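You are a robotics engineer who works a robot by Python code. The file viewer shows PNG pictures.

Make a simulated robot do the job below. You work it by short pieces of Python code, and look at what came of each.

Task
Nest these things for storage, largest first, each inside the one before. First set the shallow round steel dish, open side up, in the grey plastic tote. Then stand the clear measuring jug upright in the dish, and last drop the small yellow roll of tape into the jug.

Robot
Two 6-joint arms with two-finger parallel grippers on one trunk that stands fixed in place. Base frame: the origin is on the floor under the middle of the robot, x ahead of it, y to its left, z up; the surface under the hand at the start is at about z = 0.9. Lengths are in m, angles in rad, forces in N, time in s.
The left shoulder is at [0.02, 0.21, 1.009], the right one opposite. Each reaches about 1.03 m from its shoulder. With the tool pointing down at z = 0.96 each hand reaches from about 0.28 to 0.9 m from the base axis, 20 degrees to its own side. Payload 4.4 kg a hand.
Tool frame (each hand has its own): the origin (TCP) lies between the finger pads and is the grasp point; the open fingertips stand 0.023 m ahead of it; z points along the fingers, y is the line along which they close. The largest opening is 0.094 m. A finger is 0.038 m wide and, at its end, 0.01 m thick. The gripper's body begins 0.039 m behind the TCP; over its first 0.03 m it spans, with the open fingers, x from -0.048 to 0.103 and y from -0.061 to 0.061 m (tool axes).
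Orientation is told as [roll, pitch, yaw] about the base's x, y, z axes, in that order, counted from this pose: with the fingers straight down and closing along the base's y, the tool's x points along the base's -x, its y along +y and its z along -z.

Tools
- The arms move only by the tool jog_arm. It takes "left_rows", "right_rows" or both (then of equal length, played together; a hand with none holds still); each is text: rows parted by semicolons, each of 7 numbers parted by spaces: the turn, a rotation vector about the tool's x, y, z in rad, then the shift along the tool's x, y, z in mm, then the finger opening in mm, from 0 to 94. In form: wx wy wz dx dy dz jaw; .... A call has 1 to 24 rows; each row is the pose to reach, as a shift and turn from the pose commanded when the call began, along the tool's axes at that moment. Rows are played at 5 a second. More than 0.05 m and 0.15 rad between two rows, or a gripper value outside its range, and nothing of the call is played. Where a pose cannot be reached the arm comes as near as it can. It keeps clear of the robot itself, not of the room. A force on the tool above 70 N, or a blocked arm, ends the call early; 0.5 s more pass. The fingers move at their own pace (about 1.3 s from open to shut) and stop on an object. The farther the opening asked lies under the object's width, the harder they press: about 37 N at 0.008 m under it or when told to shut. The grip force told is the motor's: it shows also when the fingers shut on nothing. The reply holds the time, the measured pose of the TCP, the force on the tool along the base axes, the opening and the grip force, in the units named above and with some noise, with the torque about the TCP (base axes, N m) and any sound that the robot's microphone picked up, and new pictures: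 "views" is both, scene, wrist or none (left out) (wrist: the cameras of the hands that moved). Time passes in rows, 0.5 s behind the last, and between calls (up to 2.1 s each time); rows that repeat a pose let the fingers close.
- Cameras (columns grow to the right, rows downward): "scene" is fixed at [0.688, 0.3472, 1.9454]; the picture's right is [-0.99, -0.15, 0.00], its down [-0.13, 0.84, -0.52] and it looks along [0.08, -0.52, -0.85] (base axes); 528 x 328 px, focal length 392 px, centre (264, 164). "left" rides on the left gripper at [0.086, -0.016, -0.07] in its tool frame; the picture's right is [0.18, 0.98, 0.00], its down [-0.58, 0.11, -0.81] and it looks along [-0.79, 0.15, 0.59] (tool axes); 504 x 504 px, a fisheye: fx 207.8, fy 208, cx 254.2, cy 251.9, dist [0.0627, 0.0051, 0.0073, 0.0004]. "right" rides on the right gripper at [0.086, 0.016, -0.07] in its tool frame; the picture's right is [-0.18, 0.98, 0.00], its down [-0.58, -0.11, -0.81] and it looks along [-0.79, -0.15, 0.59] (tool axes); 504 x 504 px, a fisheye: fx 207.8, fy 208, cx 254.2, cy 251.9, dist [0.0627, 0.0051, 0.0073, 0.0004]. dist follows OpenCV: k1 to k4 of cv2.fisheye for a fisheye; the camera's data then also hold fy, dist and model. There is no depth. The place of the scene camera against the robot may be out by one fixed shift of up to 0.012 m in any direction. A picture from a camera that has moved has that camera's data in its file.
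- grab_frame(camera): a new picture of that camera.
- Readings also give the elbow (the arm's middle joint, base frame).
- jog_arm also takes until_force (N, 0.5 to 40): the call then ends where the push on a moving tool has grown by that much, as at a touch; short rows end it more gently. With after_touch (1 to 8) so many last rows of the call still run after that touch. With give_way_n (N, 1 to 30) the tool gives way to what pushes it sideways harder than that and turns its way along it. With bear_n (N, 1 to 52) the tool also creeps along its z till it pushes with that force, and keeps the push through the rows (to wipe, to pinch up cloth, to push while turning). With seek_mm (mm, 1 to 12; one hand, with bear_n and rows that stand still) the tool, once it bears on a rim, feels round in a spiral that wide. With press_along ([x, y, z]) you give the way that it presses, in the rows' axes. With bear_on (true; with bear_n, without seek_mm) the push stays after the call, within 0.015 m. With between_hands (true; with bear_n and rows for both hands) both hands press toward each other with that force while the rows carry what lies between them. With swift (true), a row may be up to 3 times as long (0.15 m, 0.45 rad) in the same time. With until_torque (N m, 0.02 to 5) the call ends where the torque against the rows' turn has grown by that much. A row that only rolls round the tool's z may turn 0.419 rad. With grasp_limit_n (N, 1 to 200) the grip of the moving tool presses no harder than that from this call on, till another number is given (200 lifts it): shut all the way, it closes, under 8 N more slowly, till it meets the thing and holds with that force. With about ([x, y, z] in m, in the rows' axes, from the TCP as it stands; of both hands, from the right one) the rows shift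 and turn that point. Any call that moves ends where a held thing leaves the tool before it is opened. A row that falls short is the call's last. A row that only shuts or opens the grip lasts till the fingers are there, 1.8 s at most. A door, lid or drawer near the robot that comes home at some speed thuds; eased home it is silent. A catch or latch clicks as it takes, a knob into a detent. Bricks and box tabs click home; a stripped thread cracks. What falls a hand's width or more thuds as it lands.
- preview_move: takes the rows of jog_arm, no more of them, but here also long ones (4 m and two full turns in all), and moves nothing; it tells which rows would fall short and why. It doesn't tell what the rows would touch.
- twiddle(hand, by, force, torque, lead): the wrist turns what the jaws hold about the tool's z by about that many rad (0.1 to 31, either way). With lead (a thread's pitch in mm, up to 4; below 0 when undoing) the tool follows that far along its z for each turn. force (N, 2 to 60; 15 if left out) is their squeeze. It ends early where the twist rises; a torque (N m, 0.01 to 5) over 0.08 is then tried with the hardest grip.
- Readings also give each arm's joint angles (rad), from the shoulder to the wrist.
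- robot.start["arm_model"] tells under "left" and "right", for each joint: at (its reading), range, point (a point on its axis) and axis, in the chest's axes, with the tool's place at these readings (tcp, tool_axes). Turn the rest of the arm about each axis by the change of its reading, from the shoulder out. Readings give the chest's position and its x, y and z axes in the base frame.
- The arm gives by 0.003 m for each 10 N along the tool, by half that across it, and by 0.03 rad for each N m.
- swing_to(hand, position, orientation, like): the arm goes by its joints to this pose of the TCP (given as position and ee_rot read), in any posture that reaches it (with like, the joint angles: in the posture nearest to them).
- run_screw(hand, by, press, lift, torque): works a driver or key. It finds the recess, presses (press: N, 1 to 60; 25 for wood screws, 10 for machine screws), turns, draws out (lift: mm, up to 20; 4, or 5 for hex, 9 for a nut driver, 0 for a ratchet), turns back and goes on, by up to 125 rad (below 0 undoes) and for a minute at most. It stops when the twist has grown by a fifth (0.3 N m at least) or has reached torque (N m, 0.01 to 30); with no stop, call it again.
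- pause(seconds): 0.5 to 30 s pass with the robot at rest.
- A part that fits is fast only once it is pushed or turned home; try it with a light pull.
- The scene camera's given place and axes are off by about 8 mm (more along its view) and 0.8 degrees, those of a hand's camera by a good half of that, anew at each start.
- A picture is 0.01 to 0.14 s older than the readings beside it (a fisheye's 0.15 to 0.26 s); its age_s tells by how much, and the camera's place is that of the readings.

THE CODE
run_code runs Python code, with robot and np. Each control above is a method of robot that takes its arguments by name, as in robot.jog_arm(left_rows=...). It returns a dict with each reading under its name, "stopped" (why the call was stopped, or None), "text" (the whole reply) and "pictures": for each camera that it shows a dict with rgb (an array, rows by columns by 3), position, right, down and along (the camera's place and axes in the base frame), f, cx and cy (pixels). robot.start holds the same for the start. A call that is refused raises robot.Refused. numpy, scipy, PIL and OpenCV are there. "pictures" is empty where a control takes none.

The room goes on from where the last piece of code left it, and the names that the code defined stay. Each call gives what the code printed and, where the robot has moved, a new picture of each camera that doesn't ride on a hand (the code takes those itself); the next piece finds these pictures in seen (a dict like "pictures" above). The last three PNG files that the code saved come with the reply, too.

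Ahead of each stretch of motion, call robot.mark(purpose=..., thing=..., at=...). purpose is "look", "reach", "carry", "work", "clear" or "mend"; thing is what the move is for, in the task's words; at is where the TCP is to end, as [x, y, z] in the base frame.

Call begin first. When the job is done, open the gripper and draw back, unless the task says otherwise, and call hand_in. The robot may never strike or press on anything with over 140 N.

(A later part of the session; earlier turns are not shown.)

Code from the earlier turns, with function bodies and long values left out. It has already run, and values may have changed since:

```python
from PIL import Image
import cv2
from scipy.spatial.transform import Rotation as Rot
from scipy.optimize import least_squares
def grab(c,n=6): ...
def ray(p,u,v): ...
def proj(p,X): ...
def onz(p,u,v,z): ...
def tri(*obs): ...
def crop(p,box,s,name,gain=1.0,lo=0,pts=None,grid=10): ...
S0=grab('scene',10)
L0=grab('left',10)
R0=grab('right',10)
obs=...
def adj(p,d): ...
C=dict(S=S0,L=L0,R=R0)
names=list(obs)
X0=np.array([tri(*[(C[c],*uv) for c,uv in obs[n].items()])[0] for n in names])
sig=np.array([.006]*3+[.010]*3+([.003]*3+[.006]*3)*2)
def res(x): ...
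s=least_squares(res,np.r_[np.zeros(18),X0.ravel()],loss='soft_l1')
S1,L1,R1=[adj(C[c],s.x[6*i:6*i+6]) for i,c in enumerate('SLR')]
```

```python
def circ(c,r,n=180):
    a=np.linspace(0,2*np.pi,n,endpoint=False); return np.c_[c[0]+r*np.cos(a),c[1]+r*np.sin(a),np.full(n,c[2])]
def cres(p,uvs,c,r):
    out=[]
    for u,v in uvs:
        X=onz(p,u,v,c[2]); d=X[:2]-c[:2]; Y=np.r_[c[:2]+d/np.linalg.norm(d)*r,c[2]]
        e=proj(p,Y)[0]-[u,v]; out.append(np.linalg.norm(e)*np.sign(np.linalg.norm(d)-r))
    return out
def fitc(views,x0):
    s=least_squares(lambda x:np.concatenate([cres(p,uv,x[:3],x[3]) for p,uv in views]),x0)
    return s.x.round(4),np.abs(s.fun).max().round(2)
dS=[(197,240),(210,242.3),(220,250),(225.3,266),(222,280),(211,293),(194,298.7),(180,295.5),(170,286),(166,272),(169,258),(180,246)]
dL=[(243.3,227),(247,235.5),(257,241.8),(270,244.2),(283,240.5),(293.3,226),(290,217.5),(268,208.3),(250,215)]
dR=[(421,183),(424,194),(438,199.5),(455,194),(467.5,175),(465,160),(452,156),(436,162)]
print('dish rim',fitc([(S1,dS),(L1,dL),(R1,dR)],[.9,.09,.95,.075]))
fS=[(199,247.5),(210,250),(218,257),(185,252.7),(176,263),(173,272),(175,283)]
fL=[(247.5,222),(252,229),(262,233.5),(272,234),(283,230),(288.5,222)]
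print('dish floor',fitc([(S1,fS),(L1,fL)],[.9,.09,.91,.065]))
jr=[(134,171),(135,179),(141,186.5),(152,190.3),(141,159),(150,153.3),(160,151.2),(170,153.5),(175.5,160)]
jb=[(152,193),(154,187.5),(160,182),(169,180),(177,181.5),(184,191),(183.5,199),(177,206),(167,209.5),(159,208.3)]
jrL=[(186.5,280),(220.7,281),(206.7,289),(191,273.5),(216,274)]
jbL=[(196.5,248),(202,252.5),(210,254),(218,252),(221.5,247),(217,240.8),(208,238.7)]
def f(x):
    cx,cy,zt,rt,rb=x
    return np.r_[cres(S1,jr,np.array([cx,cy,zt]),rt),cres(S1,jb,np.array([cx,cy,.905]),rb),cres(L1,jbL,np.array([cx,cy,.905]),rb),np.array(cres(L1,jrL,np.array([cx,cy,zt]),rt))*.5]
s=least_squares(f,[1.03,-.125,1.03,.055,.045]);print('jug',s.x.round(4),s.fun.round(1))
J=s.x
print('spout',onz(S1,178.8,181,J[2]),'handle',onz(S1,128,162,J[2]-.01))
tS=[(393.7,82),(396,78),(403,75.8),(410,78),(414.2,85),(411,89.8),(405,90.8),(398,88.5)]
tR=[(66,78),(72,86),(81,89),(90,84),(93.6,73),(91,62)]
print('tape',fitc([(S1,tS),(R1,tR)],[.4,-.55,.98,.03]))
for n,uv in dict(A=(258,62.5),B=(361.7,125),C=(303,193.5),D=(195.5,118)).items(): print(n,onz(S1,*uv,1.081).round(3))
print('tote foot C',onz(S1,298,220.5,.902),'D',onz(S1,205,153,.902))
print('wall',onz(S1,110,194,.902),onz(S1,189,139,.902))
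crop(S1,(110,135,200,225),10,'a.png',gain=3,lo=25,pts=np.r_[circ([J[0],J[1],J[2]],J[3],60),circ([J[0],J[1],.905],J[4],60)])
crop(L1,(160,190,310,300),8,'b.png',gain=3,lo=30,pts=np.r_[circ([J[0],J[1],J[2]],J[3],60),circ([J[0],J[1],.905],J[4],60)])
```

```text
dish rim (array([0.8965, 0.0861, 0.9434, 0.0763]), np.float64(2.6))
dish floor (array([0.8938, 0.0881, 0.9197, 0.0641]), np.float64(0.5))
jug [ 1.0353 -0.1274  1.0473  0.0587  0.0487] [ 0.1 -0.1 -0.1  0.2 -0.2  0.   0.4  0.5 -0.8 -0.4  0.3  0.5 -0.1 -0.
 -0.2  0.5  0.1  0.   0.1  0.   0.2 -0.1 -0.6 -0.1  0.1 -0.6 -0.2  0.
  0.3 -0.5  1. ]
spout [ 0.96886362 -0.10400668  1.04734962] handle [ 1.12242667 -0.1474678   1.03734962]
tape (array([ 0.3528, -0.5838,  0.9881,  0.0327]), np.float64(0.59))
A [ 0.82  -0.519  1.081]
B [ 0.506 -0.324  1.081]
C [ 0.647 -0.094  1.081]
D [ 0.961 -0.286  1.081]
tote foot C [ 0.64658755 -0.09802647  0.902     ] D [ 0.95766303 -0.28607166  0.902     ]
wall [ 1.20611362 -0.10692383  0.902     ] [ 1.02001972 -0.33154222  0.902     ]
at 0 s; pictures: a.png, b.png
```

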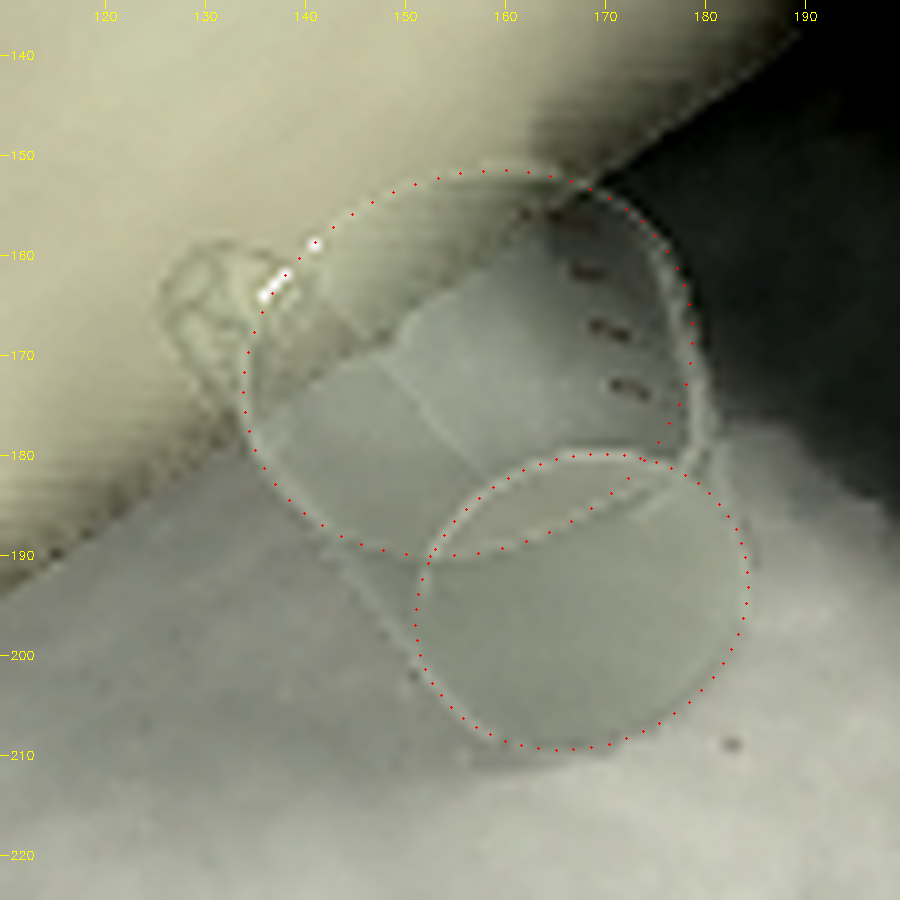

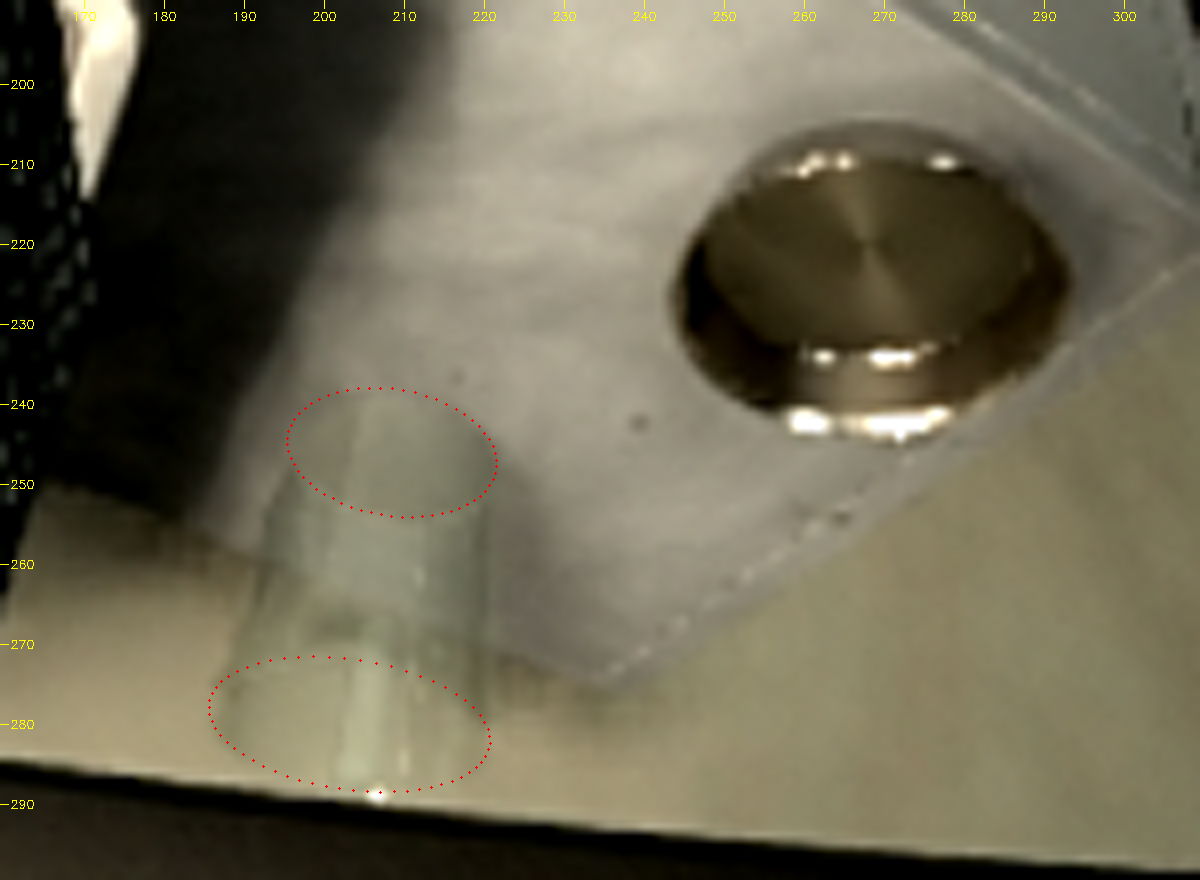

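```python
AM=robot.start['arm_model'];CH=np.array([0.0003,0,1.0103])
def fk(h,q,full=False):
    m=AM[h];R=np.eye(3);t=np.zeros(3);pts=[];axs=[]
    for i in range(7):
        a=np.array(m['axis'][i]);p=np.array(m['point'][i])
        pts.append(R@p+t+CH);axs.append(R@a)
        if np.linalg.norm(a)<.5: continue
        Ri=Rot.from_rotvec(a/np.linalg.norm(a)*(q[i]-m['at'][i])).as_matrix()
        t=t+R@(p-Ri@p);R=R@Ri
    P=R@np.array(m['tcp'])+t+CH;T=R@np.array(m['tool_axes']).T
    return (P,T,np.array(pts),np.array(axs)) if full else (P,T)
for h in('left','right'):
    for q3 in (0.035,0.1,0.2,0.3,0.4,.6):
        P_,T,pts,axs=fk(h,[0,1.5,0,q3,0,0,0],True)
        print(h,q3,np.linalg.norm(pts[5]-pts[1]).round(4),np.linalg.norm(P_-pts[1]).round(4))
    P_,T,pts,axs=fk(h,[0,0,0,0,0,0,0],True)
    B=np.array([[1,0,0],axs[1],np.cross([1,0,0],axs[1])])
    print(((np.r_[pts,[P_]]-pts[1])@B.T).round(4));print((axs@B.T).round(3))
```

```text
left 0.035 0.8423 1.0187
left 0.1 0.844 1.0203
left 0.2 0.845 1.0206
left 0.3 0.8439 1.0184
left 0.4 0.8408 1.0137
left 0.6 0.8283 0.9967
[[-0.000e+00  0.000e+00 -1.785e-01]
 [ 0.000e+00  0.000e+00  0.000e+00]
 [-0.000e+00  0.000e+00  1.403e-01]
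 [ 4.100e-02 -0.000e+00  4.676e-01]
 [-1.000e-04  0.000e+00  5.861e-01]
 [-1.000e-04  7.060e-02  8.380e-01]
 [-1.000e-04  7.060e-02  9.080e-01]
 [-1.000e-04  7.060e-02  1.015e+00]]
[[ 0. -0.  1.]
 [ 0.  1.  0.]
 [ 0.  0.  0.]
 [ 0.  1.  0.]
 [ 0. -0. -1.]
 [-0.  1. -0.]
 [ 0. -0. -1.]]
right 0.035 0.8423 1.0188
right 0.1 0.8441 1.0203
right 0.2 0.845 1.0206
right 0.3 0.844 1.0184
right 0.4 0.8408 1.0137
right 0.6 0.8283 0.9967
[[-0.0000e+00 -0.0000e+00 -1.7850e-01]
 [ 0.0000e+00  0.0000e+00  0.0000e+00]
 [ 0.0000e+00 -0.0000e+00  1.4030e-01]
 [ 4.1000e-02 -0.0000e+00  4.6770e-01]
 [ 1.0000e-04 -0.0000e+00  5.8620e-01]
 [ 1.0000e-04 -7.0700e-02  8.3800e-01]
 [ 1.0000e-04 -7.0700e-02  9.0800e-01]
 [ 1.0000e-04 -7.0700e-02  1.0151e+00]]
[[ 0.  0. -1.]
 [ 0.  1.  0.]
 [ 0.  0.  0.]
 [ 0.  1. -0.]
 [-0. -0.  1.]
 [-0.  1.  0.]
 [-0. -0.  1.]]
at 0 s; pictures: none, as the robot has not moved
```

```python
qL=np.array(robot.start['left_joint angles']);qR=np.array(robot.start['right_joint angles'])
def skel(h,q):
    P_,T,pts,axs=fk(h,q,True)
    a=axs[4]*np.sign(axs[4]@(pts[5]-pts[4])); fe=pts[4]+a*((pts[5]-pts[4])@a)
    return P_,T,pts,a,fe
allp=[]
for h,q in(('left',qL),('right',qR)):
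    P_,T,pts,a,fe=skel(h,q)
    allp+=[fe-a*d for d in np.arange(0,.36,.01)]+list(np.linspace(fe,pts[5],8))+list(np.linspace(pts[5],P_,19))
    allp+=[P_+T@np.array([x,y,.023]) for x in(-.019,.019) for y in(-.047,.047)]+[P_+T@np.array([.086,-.016 if h=='left' else .016,-.07])]
    print(h,[( (X-S1['position'])@S1['along']).round(3) for X in (fe,pts[5],P_,pts[4])])
crop(S1,(340,100,528,280),6,'a.png',gain=1.4,pts=allp)
crop(S1,(330,0,528,100),6,'b.png',gain=1.4,pts=allp)
crop(R1,(405,140,485,215),12,'c.png',gain=2,pts=np.r_[circ([.8965,.0861,.9434],.0763,60),circ([.8938,.0881,.9197],.0641,60)])
```

```text
left [np.float64(0.566), np.float64(0.542), np.float64(0.694), np.float64(0.463)]
right [np.float64(0.712), np.float64(0.749), np.float64(0.901), np.float64(0.72)]
at 0 s; pictures: a.png, b.png, c.png
```

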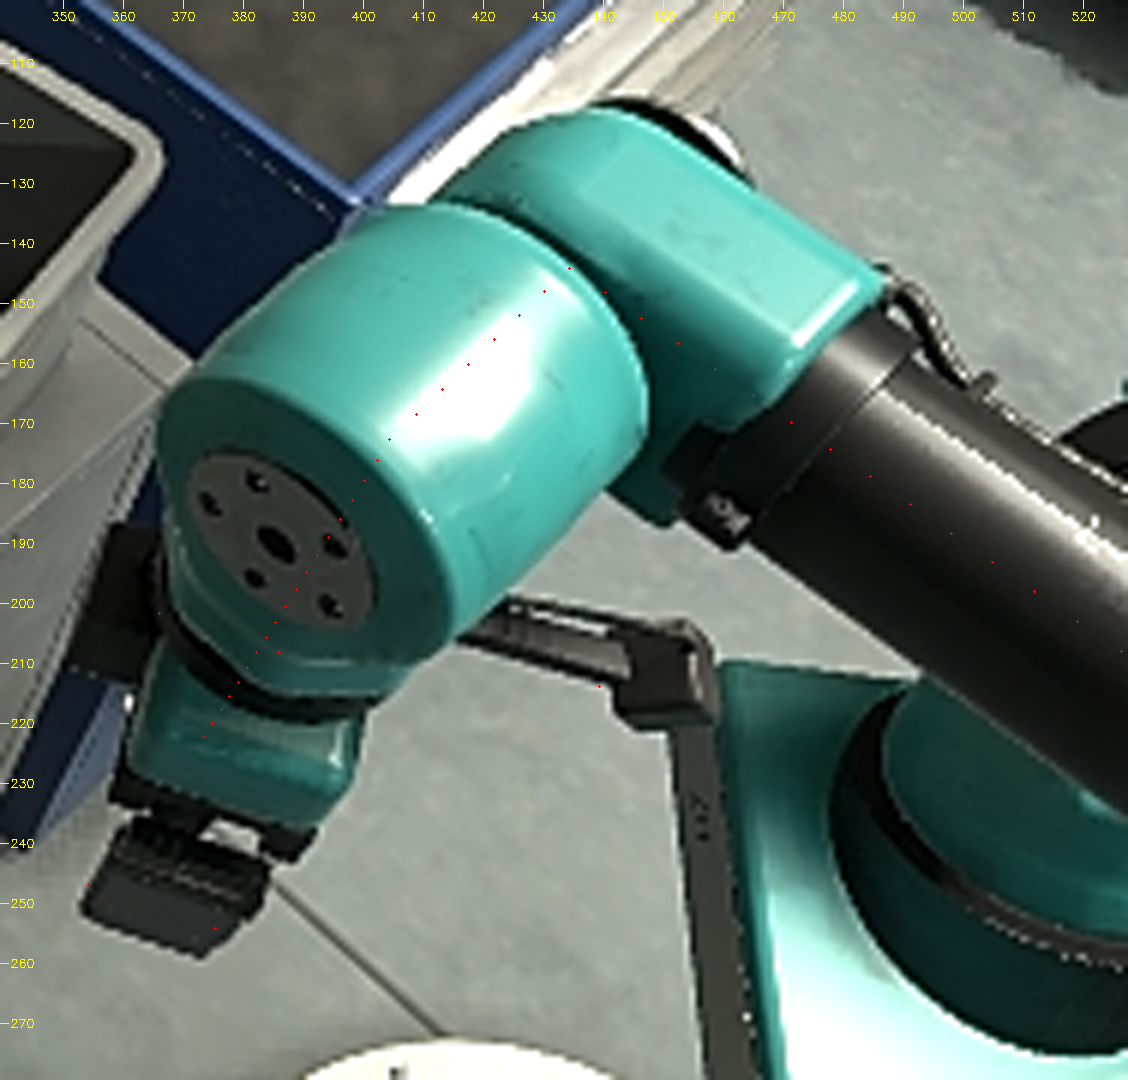

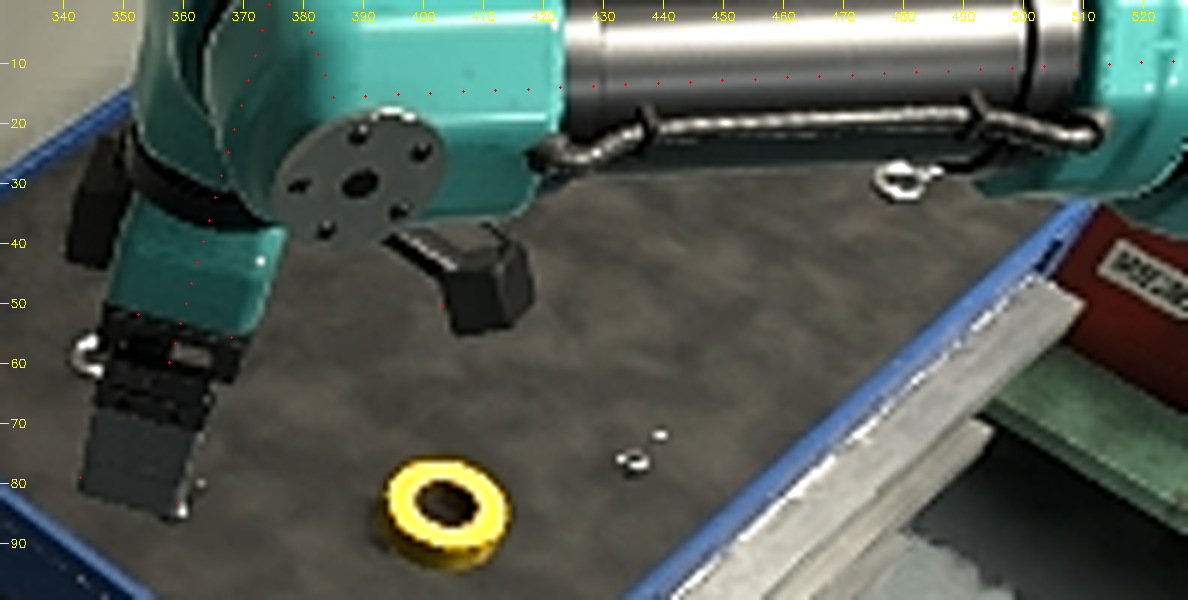

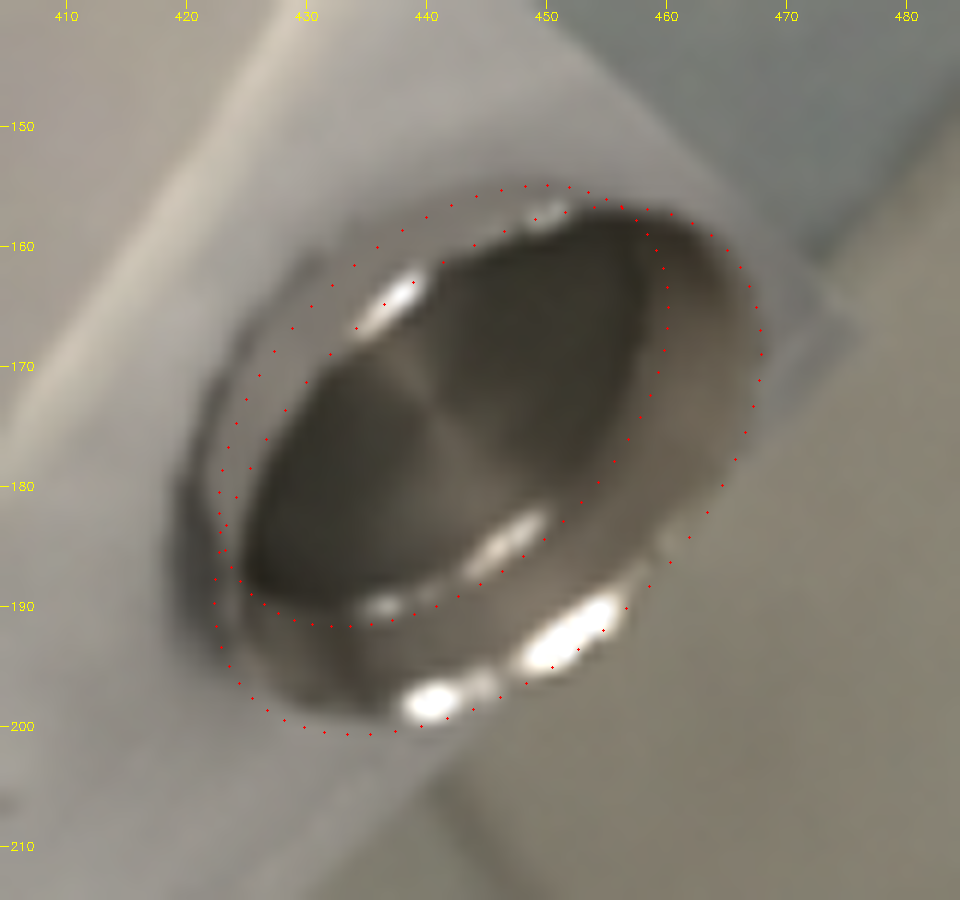

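```python
obs['dish']['R']=(440.5,173.5)
s=least_squares(res,np.r_[np.zeros(18),X0.ravel()],loss='soft_l1')
for j,n in enumerate(names): print(n,s.x[18+3*j:21+3*j].round(4))
S1,L1,R1=[adj(C[c],s.x[6*i:6*i+6]) for i,c in enumerate('SLR')]
s=least_squares(f,[1.03,-.125,1.03,.055,.045]);J=s.x;print('jug',J.round(4))
TC=np.array([.7335,-.3058]);TU=np.array([.852,-.524]);TV=np.array([.524,.852])
def sd_tote(X):
    X=np.atleast_2d(X);u=np.abs((X[:,:2]-TC)@TU);v=np.abs((X[:,:2]-TC)@TV)
    k=np.clip((1.082-X[:,2])/.18,0,1)
    din=np.minimum(.186-.012*k-u,.136-.008*k-v)
    dout=np.hypot(np.maximum(u-.202,0),np.maximum(v-.152,0))
    d=np.maximum(np.maximum(din,0),dout)
    return np.hypot(d,np.maximum(X[:,2]-1.082,0))
def boxp(x0,x1,y0,y1,z0,z1,st=.01):
    g=[np.linspace(a,b,max(2,int((b-a)/st)+1)) for a,b in((x0,x1),(y0,y1),(z0,z1))]
    return np.array(np.meshgrid(*g)).reshape(3,-1).T
def handpts(h):
    cy=-.016 if h=='left' else .016
    return np.r_[boxp(-.03,.03,-.061,.061,-.107,-.039),boxp(-.05,-.03,-.03,.03,-.125,-.06),boxp(.07,.112,cy-.022,cy+.022,-.10,-.055),boxp(.03,.09,cy-.02,cy+.02,-.12,-.08)]
HP={h:handpts(h) for h in('left','right')}
def spheres(h,q):
    P_,T,pts,a,fe=skel(h,q)
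    S=[np.r_[fe-a*d,.043 if d<.075 else(.033 if d<.23 else .048)] for d in np.arange(0,.34,.012)]
    w=(pts[5]-fe)/np.linalg.norm(pts[5]-fe)
    S+=[np.r_[x,.045] for x in np.linspace(fe,pts[5]+.012*w,7)]
    S+=[np.r_[pts[5]+T[:,2]*d,.042] for d in np.arange(0,.07,.012)]
    S+=[np.r_[pts[3],.06]]+[np.r_[x,.045] for x in np.linspace(pts[2],pts[3],10)]
    H=HP[h]@T.T+P_
    return np.array(S),np.c_[H,np.zeros(len(H))]
def clear(h,q):
    S,H=spheres(h,q);return (sd_tote(S[:,:3])-S[:,3]).min(),sd_tote(H[:,:3]).min()
def armgap(ql,qr):
    from scipy.spatial.distance import cdist
    A=np.concatenate(spheres('left',ql));B=np.concatenate(spheres('right',qr))
    return (cdist(A[:,:3],B[:,:3])-A[:,3:]-B[:,3]).min()
IDX=[0,1,3,4,5,6]
def ik(h,p,T,q0):
    rg=np.array(AM[h]['range'])[IDX]
    def r(x):
        q=np.zeros(7);q[IDX]=x;P_,T_=fk(h,q)
        return np.r_[P_-p,.2*Rot.from_matrix(T_@T.T).as_rotvec()]
    s=least_squares(r,np.clip(np.array(q0)[IDX],rg[:,0]+1e-4,rg[:,1]-1e-4),bounds=(rg[:,0],rg[:,1]))
    q=np.zeros(7);q[IDX]=s.x;return q,np.linalg.norm(s.fun)
T0=np.diag([-1.,1,-1])
def ori(yaw,pitch=0,roll=0):
    # degrees; pitch>0 leans the fingers forward along yaw; roll about the tool's z
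    return Rot.from_euler('z',yaw,degrees=True).as_matrix()@Rot.from_euler('y',-pitch,degrees=True).as_matrix()@T0@Rot.from_euler('z',roll,degrees=True).as_matrix()
for pitch in(45,52,58,64,70):
  for yaw in(-30,-10,5,20,35):
    out=[]
    for x in np.arange(.93,1.01,.01):
        q,e=ik('right',np.array([x,-.095 if yaw>10 else(-.13 if yaw>0 else -.16),1.052]),ori(yaw,pitch),[-.2,1.2,0,.7,-.3,.6,0])
        if e<1e-4: out.append(f'{x:.2f}:{clear("right",q)[0]*1000:.0f}');ql=q
    print(pitch,yaw,out,ql.round(2))
```

```text
dish [0.8952 0.0875 0.917 ]
spot [ 1.0134 -0.011   0.9041]
spot2 [ 0.9808 -0.0866  0.9038]
tA [ 0.8212 -0.5192  1.0789]
tB [ 0.5062 -0.3231  1.0826]
tC [ 0.6472 -0.093   1.0822]
fA [ 0.8147 -0.5081  0.9157]
cab1 [ 0.4393 -0.3311  0.9016]
mark [ 0.7432 -0.2697  0.9087]
mark2 [ 0.649  -0.2204  0.9087]
cab2 [ 1.2586 -0.0424  0.9009]
cab3 [0.9085 0.2335 0.9049]
blue [ 0.7239 -0.6845  0.9682]
jugb [ 1.0353 -0.1255  0.9038]
jug [ 1.0351 -0.1262  1.0471  0.0588  0.0486]
45 -30 ['0.93:35', '0.94:37', '0.95:41'] [-0.24  1.21  0.    0.65 -1.07  0.93  1.15]
45 -10 ['0.93:27', '0.94:31', '0.95:34', '0.96:38', '0.97:40'] [-0.21  1.22  0.    0.58 -0.81  0.75  0.67]
45 5 ['0.93:32', '0.94:35', '0.95:39', '0.96:43', '0.97:48'] [-0.22  1.22  0.    0.52 -0.53  0.72  0.27]
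45 20 ['0.93:42', '0.94:46', '0.95:51', '0.96:55'] [-0.23  1.23  0.    0.47 -0.25  0.75 -0.13]
45 35 ['0.93:34', '0.94:38', '0.95:40'] [-0.2   1.31  0.    0.19  0.02  1.   -0.53]
52 -30 ['0.93:12', '0.94:14', '0.95:18', '0.96:23', '0.97:20'] [-0.23  1.27  0.    0.57 -1.2   0.88  1.22]
52 -10 ['0.93:-12', '0.94:-4', '0.95:1', '0.96:7', '0.97:12', '0.98:16', '0.99:22'] [-0.19  1.25  0.    0.55 -0.94  0.64  0.77]
52 5 ['0.93:-3', '0.94:8', '0.95:16', '0.96:24', '0.97:30', '0.98:34', '0.99:36'] [-0.21  1.26  0.    0.48 -0.58  0.59  0.3 ]
52 20 ['0.93:29', '0.94:33', '0.95:36', '0.96:38', '0.97:40', '0.98:41'] [-0.22  1.28  0.    0.37 -0.2   0.67 -0.19]
52 35 ['0.93:20', '0.94:23', '0.95:27', '0.96:29'] [-0.19  1.24  0.    0.38  0.13  0.79 -0.61]
58 -30 ['0.93:-7', '0.94:-4', '0.95:-2', '0.96:2', '0.97:8', '0.98:5'] [-0.21  1.28  0.    0.62 -1.37  0.83  1.36]
58 -10 ['0.93:-41', '0.94:-36', '0.95:-30', '0.96:-25', '0.97:-19', '0.98:-14', '0.99:-9', '1.00:-2'] [-0.17  1.23  0.    0.66 -1.19  0.52  1.02]
58 5 ['0.93:-41', '0.94:-41', '0.95:-33', '0.96:-23', '0.97:-12', '0.98:-1', '0.99:9', '1.00:19'] [-0.19  1.23  0.    0.6  -0.75  0.41  0.47]
58 20 ['0.93:16', '0.94:19', '0.95:21', '0.96:21', '0.97:23', '0.98:24', '0.99:26'] [-0.21  1.27  0.    0.43 -0.16  0.52 -0.22]
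58 35 ['0.93:7', '0.94:10', '0.95:12', '0.96:12', '0.97:13'] [-0.17  1.24  0.    0.38  0.24  0.7  -0.71]
64 -30 ['0.93:-25', '0.94:-23', '0.95:-21', '0.96:-17', '0.97:-10', '0.98:-9', '0.99:-12'] [-0.2   1.3   0.    0.62 -1.54  0.79  1.49]
64 -10 ['0.93:-44', '0.94:-45', '0.95:-45', '0.96:-43', '0.97:-43', '0.98:-42', '0.99:-38', '1.00:-33'] [-0.13  1.18  0.    0.83 -1.64  0.42  1.45]
64 5 ['0.93:-29', '0.94:-37', '0.95:-44', '0.96:-45', '0.97:-45', '0.98:-43', '0.99:-41', '1.00:-31'] [-0.13  1.16  0.    0.85 -1.48  0.2   1.18]
64 20 ['0.96:4', '0.97:5', '0.98:6', '0.99:8', '1.00:11'] [-0.2   1.28  0.    0.43 -0.08  0.41 -0.29]
64 35 ['0.93:-7', '0.94:-6', '0.95:-6', '0.96:-6', '0.97:-6', '0.98:-5'] [-0.16  1.27  0.    0.34  0.37  0.65 -0.81]
70 -30 ['0.93:-40', '0.94:-38', '0.95:-38', '0.96:-31', '0.97:-25', '0.98:-25', '0.99:-26', '1.00:-31'] [-0.18  1.34  0.    0.57 -1.69  0.77  1.58]
70 -10 ['0.93:-45', '0.94:-45', '0.95:-45', '0.96:-45', '0.97:-45', '0.98:-43', '0.99:-43', '1.00:-43'] [-0.09  1.16  0.    0.89 -2.03  0.41  1.81]
70 5 ['0.93:-24', '0.94:-21', '0.95:-17', '0.96:-42', '0.97:-44', '0.98:-45', '0.99:-45', '1.00:-43'] [-0.06  1.16  0.    0.86 -2.33  0.13  1.99]
70 20 ['0.93:-19', '0.94:-19', '0.95:-18', '0.96:-18', '0.97:-16', '0.98:-13', '0.99:-10', '1.00:-6'] [-0.19  1.23  0.    0.54  0.05  0.24 -0.42]
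70 35 ['0.93:-22', '0.94:-24', '0.95:-25', '0.96:-25', '0.97:-24', '0.98:-24', '0.99:-23'] [-0.14  1.31  0.    0.25  0.5   0.62 -0.92]
at 0 s; pictures: none, as the robot has not moved
```

```python
PAD=boxp(-.019,.019,0,0,-.03,.023,.002)
def pinch(az,yaw,pitch,depth=.026,c=None,r=None,zr=None,flare=4,naz=None,flip=False):
    c=J[:2] if c is None else c; r=J[3]-.001 if r is None else r; zr=J[2] if zr is None else zr
    a=np.radians(az);na=np.radians(az if naz is None else naz);fl=np.radians(flare)
    n=np.array([np.cos(na)*np.cos(fl),np.sin(na)*np.cos(fl),-np.sin(fl)])
    T=ori(yaw,pitch);z=T[:,2];y=n-(n@z)*z;y/=np.linalg.norm(y)
    if (y@T[:,1]<0)!=flip:y=-y
    T=np.c_[np.cross(y,z),y,z]
    W=PAD@T.T;zt=zr-depth-W[:,2].min();sub=W[W[:,2]+zt<zr].mean(0)
    p=np.r_[c+r*np.array([np.cos(a),np.sin(a)])-sub[:2],zt]
    return p,T,np.degrees(np.arcsin(abs(n@z)))
for az in list(range(100,261,10)):
    best=[]
    for pitch in range(36,66,4):
        for yaw in (range(-5,50,5) if az<180 else range(-50,15,5)):
            p,T,mm=pinch(az,yaw,pitch)
            w=p-.177*T[:,2];d=np.linalg.norm(w-[.0203,-.2096,1.0103])
            if d>.8405: continue
            best.append((mm,pitch,yaw,p,T,d))
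    best.sort(key=lambda b:b[0])
    for mm,pitch,yaw,p,T,d in best:
        q,e=ik('right',p,T,[-.2,1.2,0,.7,-.3,.6,0]);cl=clear('right',q)
        if e<1e-4 and min(cl)>.02:
            print(az,'mis',round(mm),'pitch',pitch,'yaw',yaw,p.round(3),'y',T[:,1].round(2),round(d,3),np.round(cl,3),q.round(2));break
```

```text
130 mis 20 pitch 64 yaw 15 [ 0.998 -0.079  1.048] y [-0.36  0.9  -0.24] 0.837 [0.025 0.055] [-0.22  1.23  0.    0.65 -0.54  0.24 -0.06]
140 mis 23 pitch 60 yaw 20 [ 0.989 -0.087  1.048] y [-0.48  0.83 -0.29] 0.837 [0.021 0.033] [-0.22  1.24  0.    0.53 -0.17  0.42 -0.54]
180 mis 44 pitch 48 yaw -5 [ 0.973 -0.126  1.038] y [0.67 0.06 0.74] 0.84 [0.03  0.037] [-0.22  1.2   0.    0.69 -0.88  0.62  2.17]
190 mis 42 pitch 48 yaw -5 [ 0.973 -0.137  1.041] y [0.66 0.29 0.7 ] 0.839 [0.028 0.023] [-0.21  1.19  0.    0.7  -0.87  0.61  1.93]
at 0 s; pictures: none, as the robot has not moved
```

```python
import time;t0=time.time()
SH=np.array([.0203,-.2096,1.0103])
def marg(p,T,q):
    # how much farther the wrist could go at this forearm roll
    ds=[]
    for q3 in np.arange(.03,.6,.04):
        qq=q.copy();qq[3]=q3;pts=fk('right',qq,True)[2];ds.append(np.linalg.norm(pts[5]-pts[1]))
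    return max(ds)-np.linalg.norm(p-.177*T[:,2]-SH)
for az,naz,r in[(120,120,.058),(130,130,.058),(140,140,.058),(150,150,.058),(180,180,.058),(210,210,.058),(225,225,.058),(235,235,.058),(245,245,.058)]:
    best=[]
    for pitch in range(40,68,4):
        for yaw in (range(-5,50,5) if az<180 else range(-50,15,5)):
            p,T,mm=pinch(az,yaw,pitch,naz=naz,r=r)
            d=np.linalg.norm(p-.177*T[:,2]-SH)
            if d>.851: continue
            best.append((mm,pitch,yaw,p,T,d))
    best.sort(key=lambda b:b[0]);k=0
    for mm,pitch,yaw,p,T,d in best:
        q,e=ik('right',p,T,[-.2,1.2,0,.7,-.3,.6,0])
        if e>1e-4: continue
        cl=clear('right',q)
        if cl[0]>.015:
            print(az,'mis',round(mm),'pitch',pitch,'yaw',yaw,p.round(3),'y',T[:,1].round(2),round(marg(p,T,q),3),np.round(cl,3),q.round(2));k+=1
            if k>3:break
print(time.time()-t0)
```

```text
130 mis 15 pitch 60 yaw 20 [ 0.996 -0.08   1.049] y [-0.44  0.87 -0.21] 0.001 [0.021 0.047] [-0.22  1.33  0.    0.32 -0.15  0.53 -0.46]
130 mis 16 pitch 64 yaw 20 [ 0.998 -0.08   1.048] y [-0.42  0.88 -0.2 ] 0.007 [0.017 0.05 ] [-0.22  1.27  0.    0.47 -0.13  0.37 -0.46]
130 mis 19 pitch 60 yaw 15 [ 0.996 -0.079  1.048] y [-0.39  0.89 -0.25] 0.006 [0.032 0.051] [-0.23  1.27  0.    0.51 -0.4   0.4  -0.22]
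130 mis 20 pitch 64 yaw 15 [ 0.998 -0.079  1.048] y [-0.36  0.9  -0.24] 0.013 [0.025 0.055] [-0.22  1.23  0.    0.65 -0.55  0.24 -0.05]
140 mis 22 pitch 56 yaw 20 [ 0.988 -0.087  1.049] y [-0.51  0.81 -0.3 ] 0.003 [0.033 0.029] [-0.22  1.29  0.    0.39 -0.18  0.57 -0.56]
140 mis 23 pitch 60 yaw 20 [ 0.989 -0.086  1.048] y [-0.48  0.83 -0.29] 0.009 [0.021 0.033] [-0.22  1.24  0.    0.53 -0.17  0.42 -0.54]
140 mis 26 pitch 56 yaw 15 [ 0.987 -0.086  1.048] y [-0.46  0.82 -0.35] 0.008 [0.04  0.031] [-0.23  1.24  0.    0.54 -0.39  0.47 -0.37]
140 mis 27 pitch 60 yaw 15 [ 0.989 -0.086  1.048] y [-0.43  0.84 -0.34] 0.015 [0.03  0.036] [-0.22  1.2   0.    0.67 -0.49  0.32 -0.24]
150 mis 26 pitch 56 yaw 25 [ 0.981 -0.095  1.048] y [-0.6   0.72 -0.35] 0.004 [0.022 0.013] [-0.2   1.26  0.    0.41 -0.03  0.6  -0.82]
150 mis 28 pitch 52 yaw 20 [ 0.98  -0.095  1.048] y [-0.59  0.7  -0.4 ] 0.002 [0.038 0.011] [-0.22  1.28  0.    0.39 -0.2   0.66 -0.72]
150 mis 30 pitch 56 yaw 20 [ 0.981 -0.095  1.048] y [-0.55  0.73 -0.4 ] 0.01 [0.027 0.014] [-0.21  1.22  0.    0.55 -0.2   0.49 -0.68]
150 mis 31 pitch 52 yaw 15 [ 0.98  -0.095  1.048] y [-0.55  0.7  -0.45] 0.007 [0.043 0.012] [-0.23  1.24  0.    0.53 -0.37  0.56 -0.58]
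180 mis 39 pitch 44 yaw 10 [ 0.972 -0.126  1.041] y [-0.73  0.1  -0.68] 0.001 [0.035 0.   ] [-0.21  1.29  0.    0.36 -0.39  0.8  -1.27]
180 mis 40 pitch 44 yaw -5 [ 0.973 -0.126  1.039] y [0.72 0.05 0.69] 0.002 [0.031 0.042] [-0.23  1.29  0.    0.45 -0.7   0.79  1.98]
180 mis 40 pitch 44 yaw 5 [ 0.973 -0.126  1.039] y [-0.72  0.05 -0.69] 0.002 [0.037 0.   ] [-0.22  1.28  0.    0.43 -0.51  0.76 -1.22]
180 mis 40 pitch 44 yaw 0 [ 0.973 -0.126  1.038] y [-0.72  0.   -0.69] 0.002 [0.035 0.   ] [-0.23  1.28  0.    0.45 -0.61  0.76 -1.18]
210 mis 28 pitch 52 yaw -20 [ 0.98  -0.157  1.048] y [0.59 0.7  0.4 ] 0.007 [0.02  0.026] [-0.21  1.24  0.    0.63 -1.14  0.73  1.61]
210 mis 31 pitch 48 yaw -10 [ 0.979 -0.157  1.047] y [0.57 0.66 0.49] 0.006 [0.029 0.017] [-0.2   1.24  0.    0.57 -0.87  0.7   1.44]
210 mis 34 pitch 48 yaw -5 [ 0.979 -0.158  1.046] y [0.54 0.65 0.54] 0.008 [0.029 0.011] [-0.19  1.22  0.    0.6  -0.79  0.65  1.41]
210 mis 37 pitch 48 yaw 0 [ 0.979 -0.158  1.045] y [0.52 0.62 0.58] 0.008 [0.029 0.006] [-0.19  1.21  0.    0.59 -0.67  0.62  1.34]
225 mis 24 pitch 52 yaw -10 [ 0.99  -0.17   1.049] y [0.43 0.83 0.35] 0.006 [0.015 0.013] [-0.18  1.24  0.    0.58 -0.95  0.62  1.24]
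225 mis 28 pitch 52 yaw -5 [ 0.99  -0.17   1.048] y [0.39 0.83 0.4 ] 0.008 [0.016 0.007] [-0.17  1.22  0.    0.61 -0.86  0.57  1.18]
225 mis 31 pitch 52 yaw 0 [ 0.99  -0.171  1.048] y [0.35 0.82 0.45] 0.008 [0.02  0.002] [-0.17  1.21  0.    0.6  -0.72  0.54  1.08]
2.3891854286193848
at 0 s; pictures: none, as the robot has not moved
```

```python
def u2(a): return np.array([np.cos(np.radians(a)),np.sin(np.radians(a))])
print('jug place')
for u,v in[(-.06,0),(-.03,0),(0,0),(.03,0),(.06,0),(0,-.03),(.03,-.03),(.03,.03),(0,.03)]:
    c=TC+u*TU+v*TV;o=[]
    for yaw in(-50,-40,-30,-20,-10,0,10,20,30,45):
        p=np.r_[c+.058*u2(yaw+95),1.063]
        q,e=ik('right',p,ori(yaw,58),[-.1,.9,0,1.2,-.2,0.2,-.2])
        q2=q.copy();q2[6]+=np.pi
        o.append(f'{yaw}:{clear("right",q)[0]*1000:.0f}/{clear("right",q)[1]*1000:.0f}/{clear("right",q2)[1]*1000:.0f}({q[4]:.1f},{q[5]:.1f})' if e<1e-4 else 'x')
    print(u,v,' '.join(o))
print('dish place, left')
for u,v in[(-.06,0),(-.03,0),(0,0),(.03,0),(.06,0),(0,.03),(.03,.03)]:
    c=TC+u*TU+v*TV;o=[]
    for az in(60,75,90,105,120,135,150,180,210):
        p=np.r_[c+.07*u2(az),.945]
        T=Rot.from_rotvec(np.r_[u2(az+90),0]*np.radians(10)).as_matrix()@ori(az-90)
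        r=[]
        q,e=ik('left',p,T,qL)
        q2=q.copy();q2[6]+=np.pi
        o.append(f'{az}:{clear("left",q)[0]*1000:.0f}/{clear("left",q)[1]*1000:.0f}/{clear("left",q2)[1]*1000:.0f}' if e<1e-4 else 'x')
    print(u,v,' '.join(o))
print('dish place, right')
for u,v in[(-.06,0),(-.03,0),(0,0),(.03,0),(.06,0),(0,-.03),(.03,-.03)]:
    c=TC+u*TU+v*TV;o=[]
    for az in(60,75,90,105,120,135,150,180,210,240):
        p=np.r_[c+.07*u2(az),.945]
        T=Rot.from_rotvec(np.r_[u2(az+90),0]*np.radians(10)).as_matrix()@ori(az-90)
        q,e=ik('right',p,T,qR)
        q2=q.copy();q2[6]+=np.pi
        o.append(f'{az}:{clear("right",q)[0]*1000:.0f}/{clear("right",q)[1]*1000:.0f}/{clear("right",q2)[1]*1000:.0f}' if e<1e-4 else 'x')
    print(u,v,' '.join(o))
print(T[:,2],u2(az))
```

```text
jug place
-0.06 0 -50:19/0/0(1.6,-1.1) -40:11/0/3(1.5,-1.0) -30:5/0/0(1.4,-0.8) -20:3/0/0(1.4,-0.7) -10:2/0/0(1.2,-0.5) 0:2/0/0(1.1,-0.4) 10:2/0/0(0.8,-0.2) 20:4/0/0(1.8,0.1) 30:8/0/0(1.3,0.3) 45:20/0/0(1.0,0.5)
-0.03 0 -50:23/0/0(1.6,-1.1) -40:20/5/5(1.5,-0.9) -30:20/0/17(1.5,-0.8) -20:17/0/6(1.4,-0.6) -10:15/0/4(1.3,-0.5) 0:15/0/1(1.2,-0.3) 10:16/0/2(0.9,-0.2) 20:21/0/5(1.4,0.1) 30:24/0/7(1.1,0.3) 45:20/0/10(1.0,0.6)
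0 0 -50:23/0/0(1.6,-1.1) -40:28/5/5(1.6,-0.9) -30:24/18/18(1.5,-0.7) -20:22/14/27(1.4,-0.6) -10:21/6/26(1.4,-0.4) 0:22/3/23(1.3,-0.2) 10:25/6/25(1.3,-0.1) 20:31/14/26(1.1,0.1) 30:23/24/29(1.0,0.3) 45:20/0/10(0.9,0.6)
0.03 0 -50:6/0/0(-1.7,1.0) -40:-3/5/5(-1.9,0.9) -30:39/18/18(1.5,-0.7) -20:34/27/27(1.5,-0.5) -10:33/36/39(1.5,-0.4) 0:35/33/53(1.5,-0.2) x 20:33/44/46(0.9,0.1) 30:23/24/29(0.9,0.3) 45:20/0/10(0.9,0.6)
0.06 0 -50:11/0/0(-1.7,1.0) -40:22/5/5(-1.8,0.9) -30:17/18/18(-2.0,0.7) -20:55/27/27(1.6,-0.5) -10:53/39/39(1.6,-0.3) 0:55/53/53(1.8,-0.1) x 20:33/47/46(0.8,0.2) 30:23/24/29(0.9,0.4) 45:20/0/10(0.8,0.7)
0 -0.03 -50:37/22/22(1.6,-1.0) -40:28/34/34(1.5,-0.9) -30:24/27/46(1.5,-0.7) -20:22/14/34(1.4,-0.6) -10:21/6/26(1.3,-0.4) 0:22/3/23(1.2,-0.2) 10:28/6/25(0.7,-0.1) 20:22/14/16(1.2,0.2) 30:17/0/5(1.1,0.3) 45:5/0/0(0.9,0.6)
0.03 -0.03 -50:6/22/22(-1.8,1.0) -40:-3/34/34(-1.9,0.9) -30:39/48/48(1.5,-0.7) -20:34/44/57(1.5,-0.5) -10:33/36/56(1.4,-0.3) 0:35/33/46(1.4,-0.2) x 20:21/17/16(1.0,0.2) 30:17/0/5(1.0,0.4) 45:5/0/0(0.9,0.7)
0.03 0.03 -50:-12/0/0(-1.7,1.1) -40:-4/0/0(-1.8,0.9) -30:-8/0/0(-2.0,0.8) -20:34/0/0(1.5,-0.6) -10:33/10/10(1.5,-0.4) 0:35/24/24(1.5,-0.2) x 20:53/44/55(0.8,0.1) 30:37/54/58(0.9,0.3) 45:23/27/39(0.9,0.6)
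0 0.03 -50:-16/0/0(-1.7,1.1) -40:13/0/0(1.6,-0.9) -30:24/0/0(1.5,-0.8) -20:22/0/0(1.5,-0.6) -10:21/6/10(1.4,-0.4) 0:22/3/23(1.4,-0.3) 10:25/6/25(1.5,-0.1) 20:32/14/26(1.0,0.1) 30:38/27/31(1.0,0.3) 45:23/27/39(0.9,0.6)
dish place, left
-0.06 0 60:-3/0/0 75:-0/0/0 90:7/0/0 105:12/0/0 120:-2/0/0 135:-10/0/0 150:-14/0/0 180:-18/0/0 x
-0.03 0 x 75:-0/0/0 90:7/0/0 105:21/9/0 120:15/8/0 135:4/2/0 150:-3/4/4 180:-11/0/0 x
0 0 x x 90:7/0/0 105:21/10/0 120:24/33/0 135:18/32/0 150:13/18/22 180:-12/0/18 x
0.03 0 x x x 105:21/10/0 120:30/33/0 135:23/33/0 150:19/18/22 180:-12/0/29 x
0.06 0 x x x x x x 150:10/18/22 x x
0 0.03 x x 90:-16/0/0 105:-1/0/0 120:14/3/0 135:19/28/0 150:14/34/0 180:11/20/18 210:-17/19/19
0.03 0.03 x x x 105:-1/0/0 120:14/3/0 135:25/28/0 150:20/48/0 180:9/20/45 x
dish place, right
-0.06 0 60:-14/0/0 75:-15/0/0 90:-16/0/0 105:-19/0/0 120:-17/0/0 135:-16/0/0 150:-15/0/0 180:-14/0/0 210:1/0/0 240:-1/0/0
-0.03 0 60:-15/0/0 75:-16/0/0 90:-11/0/0 105:-13/0/0 120:-20/0/0 135:-20/2/2 150:-19/4/4 180:-13/0/11 210:9/0/0 240:-1/0/0
0 0 60:-15/0/0 75:-17/0/0 90:-14/0/0 105:-1/10/0 120:-3/20/0 135:-10/32/3 150:-11/17/22 180:7/0/29 210:8/0/0 240:-1/0/0
0.03 0 60:-16/0/0 75:-18/0/0 90:-16/0/0 105:-4/10/0 120:16/33/0 135:16/40/3 150:15/17/22 180:36/0/29 210:8/0/0 240:-1/0/0
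0.06 0 60:-17/0/0 75:-18/0/0 90:-18/0/0 105:-7/10/0 120:12/33/0 135:36/40/3 150:42/17/22 180:39/0/29 210:8/0/0 240:-2/0/0
0 -0.03 60:-8/15/15 75:-3/13/13 90:8/22/22 105:11/15/19 120:-3/20/21 135:-10/10/32 150:-11/0/34 180:8/0/0 210:-19/0/0 240:-30/0/0
0.03 -0.03 60:-10/15/15 75:-6/13/13 90:4/22/22 105:22/40/19 120:25/39/21 135:17/10/33 150:16/0/49 180:14/0/0 210:-19/0/0 240:-30/0/0
[ 0.08682409  0.15038373 -0.98480775] [-0.5       -0.8660254]
at 0 s; pictures: none, as the robot has not moved
```

```python
from scipy.spatial.transform import Slerp
from scipy.ndimage import gaussian_filter1d
ST=dict(robot.start)
def pose(h,st=None):
    st=st or ST
    return np.array(st[h+'_position']),Rot.from_euler('xyz',st[h+'_ee_rot']).as_matrix()@T0
def path(W,v=.04,w=.12,n=None,blend=.03):
    # W: [(pos,T,jaw mm)], first is the start. Rounded corners, eased ends.
    Pp=np.array([x[0] for x in W],float);Rs=Rot.from_matrix(np.array([x[1] for x in W]));Jw=np.array([x[2] for x in W],float)
    L=np.maximum(np.linalg.norm(np.diff(Pp,axis=0),axis=1)/v,(Rs[:-1].inv()*Rs[1:]).magnitude()/w);L=np.maximum(L,1e-3)
    s=np.r_[0,np.cumsum(L)];N=600;g=np.linspace(0,s[-1],N)
    D=np.c_[np.array([np.interp(g,s,Pp[:,k]) for k in range(3)]).T,(Rs[0].inv()*Slerp(s,Rs)(np.clip(g,0,s[-1]))).as_rotvec(),np.interp(g,s,Jw)]
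    if len(W)>2 and blend:
        E=np.r_[2*D[0]-D[:0:-1],D,2*D[-1]-D[-2::-1]]
        D=gaussian_filter1d(E,blend/v/2/s[-1]*N,axis=0)[N-1:2*N-1]
    n=n or int(np.ceil(s[-1]+2))
    t=np.arange(1,n+1)-.5;sp=np.minimum(1,np.minimum(t,n-t)/2);u=np.cumsum(sp)/sp.sum()
    O=np.array([np.interp(u*s[-1],g,D[:,k]) for k in range(7)]).T
    return [(o[:3],(Rs[0]*Rot.from_rotvec(o[3:6])).as_matrix(),float(np.clip(o[6],0,94))) for o in O]
def rows(h,pp,base=None):
    p0,T_=base or pose(h)
    return '; '.join(' '.join(f'{x:.4f}' for x in Rot.from_matrix(T_.T@T).as_rotvec())+' '+' '.join(f'{x:.2f}' for x in T_.T@(p-p0)*1000)+f' {j:.1f}' for p,T,j in pp)
def show(r,hs=('left','right')):
    print('t',r['time_s'],'stopped',r['stopped'])
    for h in hs: print(h,{k[len(h)+1:]:v for k,v in r.items() if k.startswith(h+'_')})
    for l in r['text'].split('\n'):
        if not l.startswith(('left_','right_','chest','time_s')): print(l)
def go(left=None,right=None,**kw):
    global ST
    a={}
    if left:a['left_rows']=rows('left',left)
    if right:a['right_rows']=rows('right',right)
    r=robot.jog_arm(**a,**kw);ST=r;show(r,[h for h,x in(('left',left),('right',right)) if x]);return r
def here(h,j): return (*pose(h),j)
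def check(h,pp,q=None,qo=None,pr=True):
    q=np.array(ST[h+'_joint angles']) if q is None else q
    o='left' if h=='right' else 'right';qo=np.array(ST[o+'_joint angles']) if qo is None else qo;Q=[]
    for i,(p,T,j) in enumerate(pp):
        q,e=ik(h,p,T,q);Q.append(q);qq=qo[min(i,len(qo)-1)] if np.ndim(qo)==2 else qo
        if pr:print(p.round(3),q[IDX].round(2),f'e{e*1000:.0f}','tote',(np.array(clear(h,q))*1000).round(),'arms',round(1000*(armgap(q,qq) if h=='left' else armgap(qq,q))))
    return np.array(Q)
AZ=135
TD=Rot.from_rotvec(np.r_[u2(AZ+90),0]*np.radians(11)).as_matrix()@ori(AZ-90)
DC=np.array([.8955,.087]);gD=np.r_[DC+.073*u2(AZ),.946]
PC=TC+.03*TU+.015*TV;pD=np.r_[PC+.073*u2(AZ),.952]
p1=path([here('left',94),(gD-TD[:,2]*.085,TD,40)])
Q=check('left',p1)
print(robot.preview_move(left_rows=rows('left',p1+[(gD,TD,40),(gD+[0,0,.2],TD,0),(pD+[0,0,.2],TD,0),(pD,TD,0)]))['text'])
Q=check('left',path([(gD,TD,0),(gD+[-.02,-.03,.2],TD,0),(pD+[0,0,.21],TD,0),(pD,TD,0)]),Q[-1])
```

```text
[0.533 0.058 1.288] [-0.64  0.39  1.45 -0.28  1.51  0.49] e0 tote [322. 269.] arms 196
[0.554 0.065 1.27 ] [-0.6   0.42  1.45 -0.28  1.47  0.53] e0 tote [304. 248.] arms 200
[0.582 0.073 1.246] [-0.55  0.46  1.43 -0.28  1.42  0.58] e0 tote [281. 224.] arms 210
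[0.61  0.082 1.222] [-0.5   0.5   1.41 -0.28  1.37  0.63] e0 tote [261. 206.] arms 225
[0.638 0.09  1.198] [-0.46  0.55  1.37 -0.28  1.32  0.68] e0 tote [245. 188.] arms 243
[0.666 0.099 1.174] [-0.42  0.6   1.33 -0.28  1.29  0.73] e0 tote [233. 172.] arms 265
[0.693 0.107 1.15 ] [-0.38  0.66  1.28 -0.27  1.25  0.79] e0 tote [226. 165.] arms 289
[0.721 0.116 1.126] [-0.34  0.72  1.22 -0.27  1.23  0.84] e0 tote [222. 151.] arms 315
[0.749 0.125 1.102] [-0.3   0.78  1.15 -0.27  1.21  0.89] e0 tote [214. 139.] arms 341
[0.777 0.133 1.078] [-0.27  0.85  1.06 -0.26  1.2   0.95] e0 tote [210. 141.] arms 364
[0.805 0.142 1.053] [-0.24  0.93  0.96 -0.26  1.2   1.  ] e0 tote [212. 154.] arms 381
[0.825 0.148 1.035] [-0.22  0.99  0.86 -0.25  1.21  1.04] e0 tote [213. 168.] arms 381
[0.832 0.15  1.029] [-0.21  1.02  0.83 -0.25  1.22  1.05] e0 tote [213. 173.] arms 381
left hand would fall short: row 15, 16, 17 (row 15: the arm is stretched; short by 0.036 m and 0.0 rad; another posture of the arm reaches the last pose)
[0.843 0.137 0.956] [-0.19  1.1   0.86 -0.26  1.11  1.06] e0 tote [177. 168.] arms 381
[0.84  0.133 0.985] [-0.21  1.07  0.84 -0.26  1.16  1.07] e0 tote [183. 162.] arms 379
[0.836 0.127 1.024] [-0.24  1.05  0.79 -0.25  1.23  1.07] e0 tote [194. 155.] arms 377
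[0.832 0.121 1.063] [-0.26  1.03  0.73 -0.25  1.31  1.08] e0 tote [209. 154.] arms 373
[0.828 0.115 1.102] [-0.28  1.03  0.64 -0.25  1.4   1.08] e0 tote [226. 163.] arms 358
[0.824 0.106 1.138] [-0.31  1.05  0.52 -0.24  1.51  1.08] e0 tote [241. 176.] arms 337
[0.814 0.075 1.147] [-0.35  1.04  0.55 -0.25  1.5   1.13] e0 tote [232. 161.] arms 306
[0.803 0.037 1.149] [-0.4   1.03  0.6  -0.25  1.47  1.18] e0 tote [215. 139.] arms 273
[ 7.910e-01 -1.000e-03  1.151e+00] [-0.45  1.03  0.63 -0.25  1.45  1.24] e0 tote [191. 126.] arms 239
[ 0.78  -0.039  1.152] [-0.5   1.04  0.63 -0.25  1.45  1.29] e0 tote [171. 123.] arms 200
[ 0.769 -0.077  1.154] [-0.54  1.07  0.61 -0.25  1.46  1.33] e0 tote [156. 110.] arms 161
[ 0.757 -0.116  1.156] [-0.59  1.11  0.55 -0.25  1.49  1.37] e0 tote [149. 101.] arms 123
[ 0.746 -0.154  1.157] [-0.63  1.17  0.44 -0.25  1.54  1.4 ] e0 tote [148. 102.] arms 85
[ 0.735 -0.192  1.159] [-0.68  1.28  0.24 -0.25  1.64  1.42] e3 tote [152. 103.] arms 48
[ 0.723 -0.23   1.161] [-0.72  1.29  0.24 -0.26  1.61  1.47] e9 tote [161. 106.] arms 10
[ 0.716 -0.255  1.149] [-0.74  1.32  0.25 -0.25  1.59  1.5 ] e11 tote [160. 105.] arms -8
[ 0.715 -0.257  1.111] [-0.73  1.36  0.24 -0.25  1.57  1.5 ] e2 tote [132.  81.] arms 18
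[ 0.715 -0.257  1.071] [-0.72  1.27  0.55 -0.25  1.37  1.54] e0 tote [102.  61.] arms 50
[ 0.715 -0.257  1.032] [-0.71  1.25  0.69 -0.26  1.25  1.56] e0 tote [76. 46.] arms 85
[ 0.715 -0.257  0.992] [-0.69  1.26  0.77 -0.27  1.16  1.57] e0 tote [60. 44.] arms 118
[ 0.715 -0.257  0.962] [-0.68  1.27  0.82 -0.28  1.09  1.58] e0 tote [36. 43.] arms 142
[ 0.715 -0.257  0.952] [-0.68  1.28  0.83 -0.29  1.07  1.58] e0 tote [28. 42.] arms 151
at 0 s; pictures: scene
```

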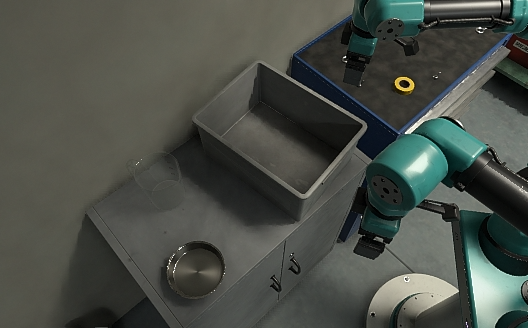

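```python
robot.mark(purpose='reach',thing='shallow round steel dish',at=gD.round(3).tolist())
r=go(left=p1)
LA=grab('left',6)
d=adj(LA,np.zeros(6))
crop(LA,(0,0,504,504),2,'a.png',gain=1.6,grid=20)
crop(LA,(90,20,330,260),5,'b.png',gain=1.6,pts=np.r_[circ([.8965,.0861,.9434],.0763,60),circ([.8938,.0881,.917],.0641,60)])
```

```text
t 3.1 stopped None
left {'position': [0.8323, 0.1512, 1.0282], 'ee_rot': [-0.192, -0.003, 0.785], 'force': [-0.3, -0.1, 0.0], 'ft_torque': [-0.02, 0.02, -0.02], 'opening': 0.0412, 'grasp_force': 0.2, 'joint angles': [-0.213, 1.016, 0.0, 0.822, -0.257, 1.223, 1.051], 'elbow': [0.4325, 0.199, 1.2389]}
left joints allow a turn about the tool's z of: [4.014, -1.92]
at 3 s; pictures: scene, a.png, b.png
```

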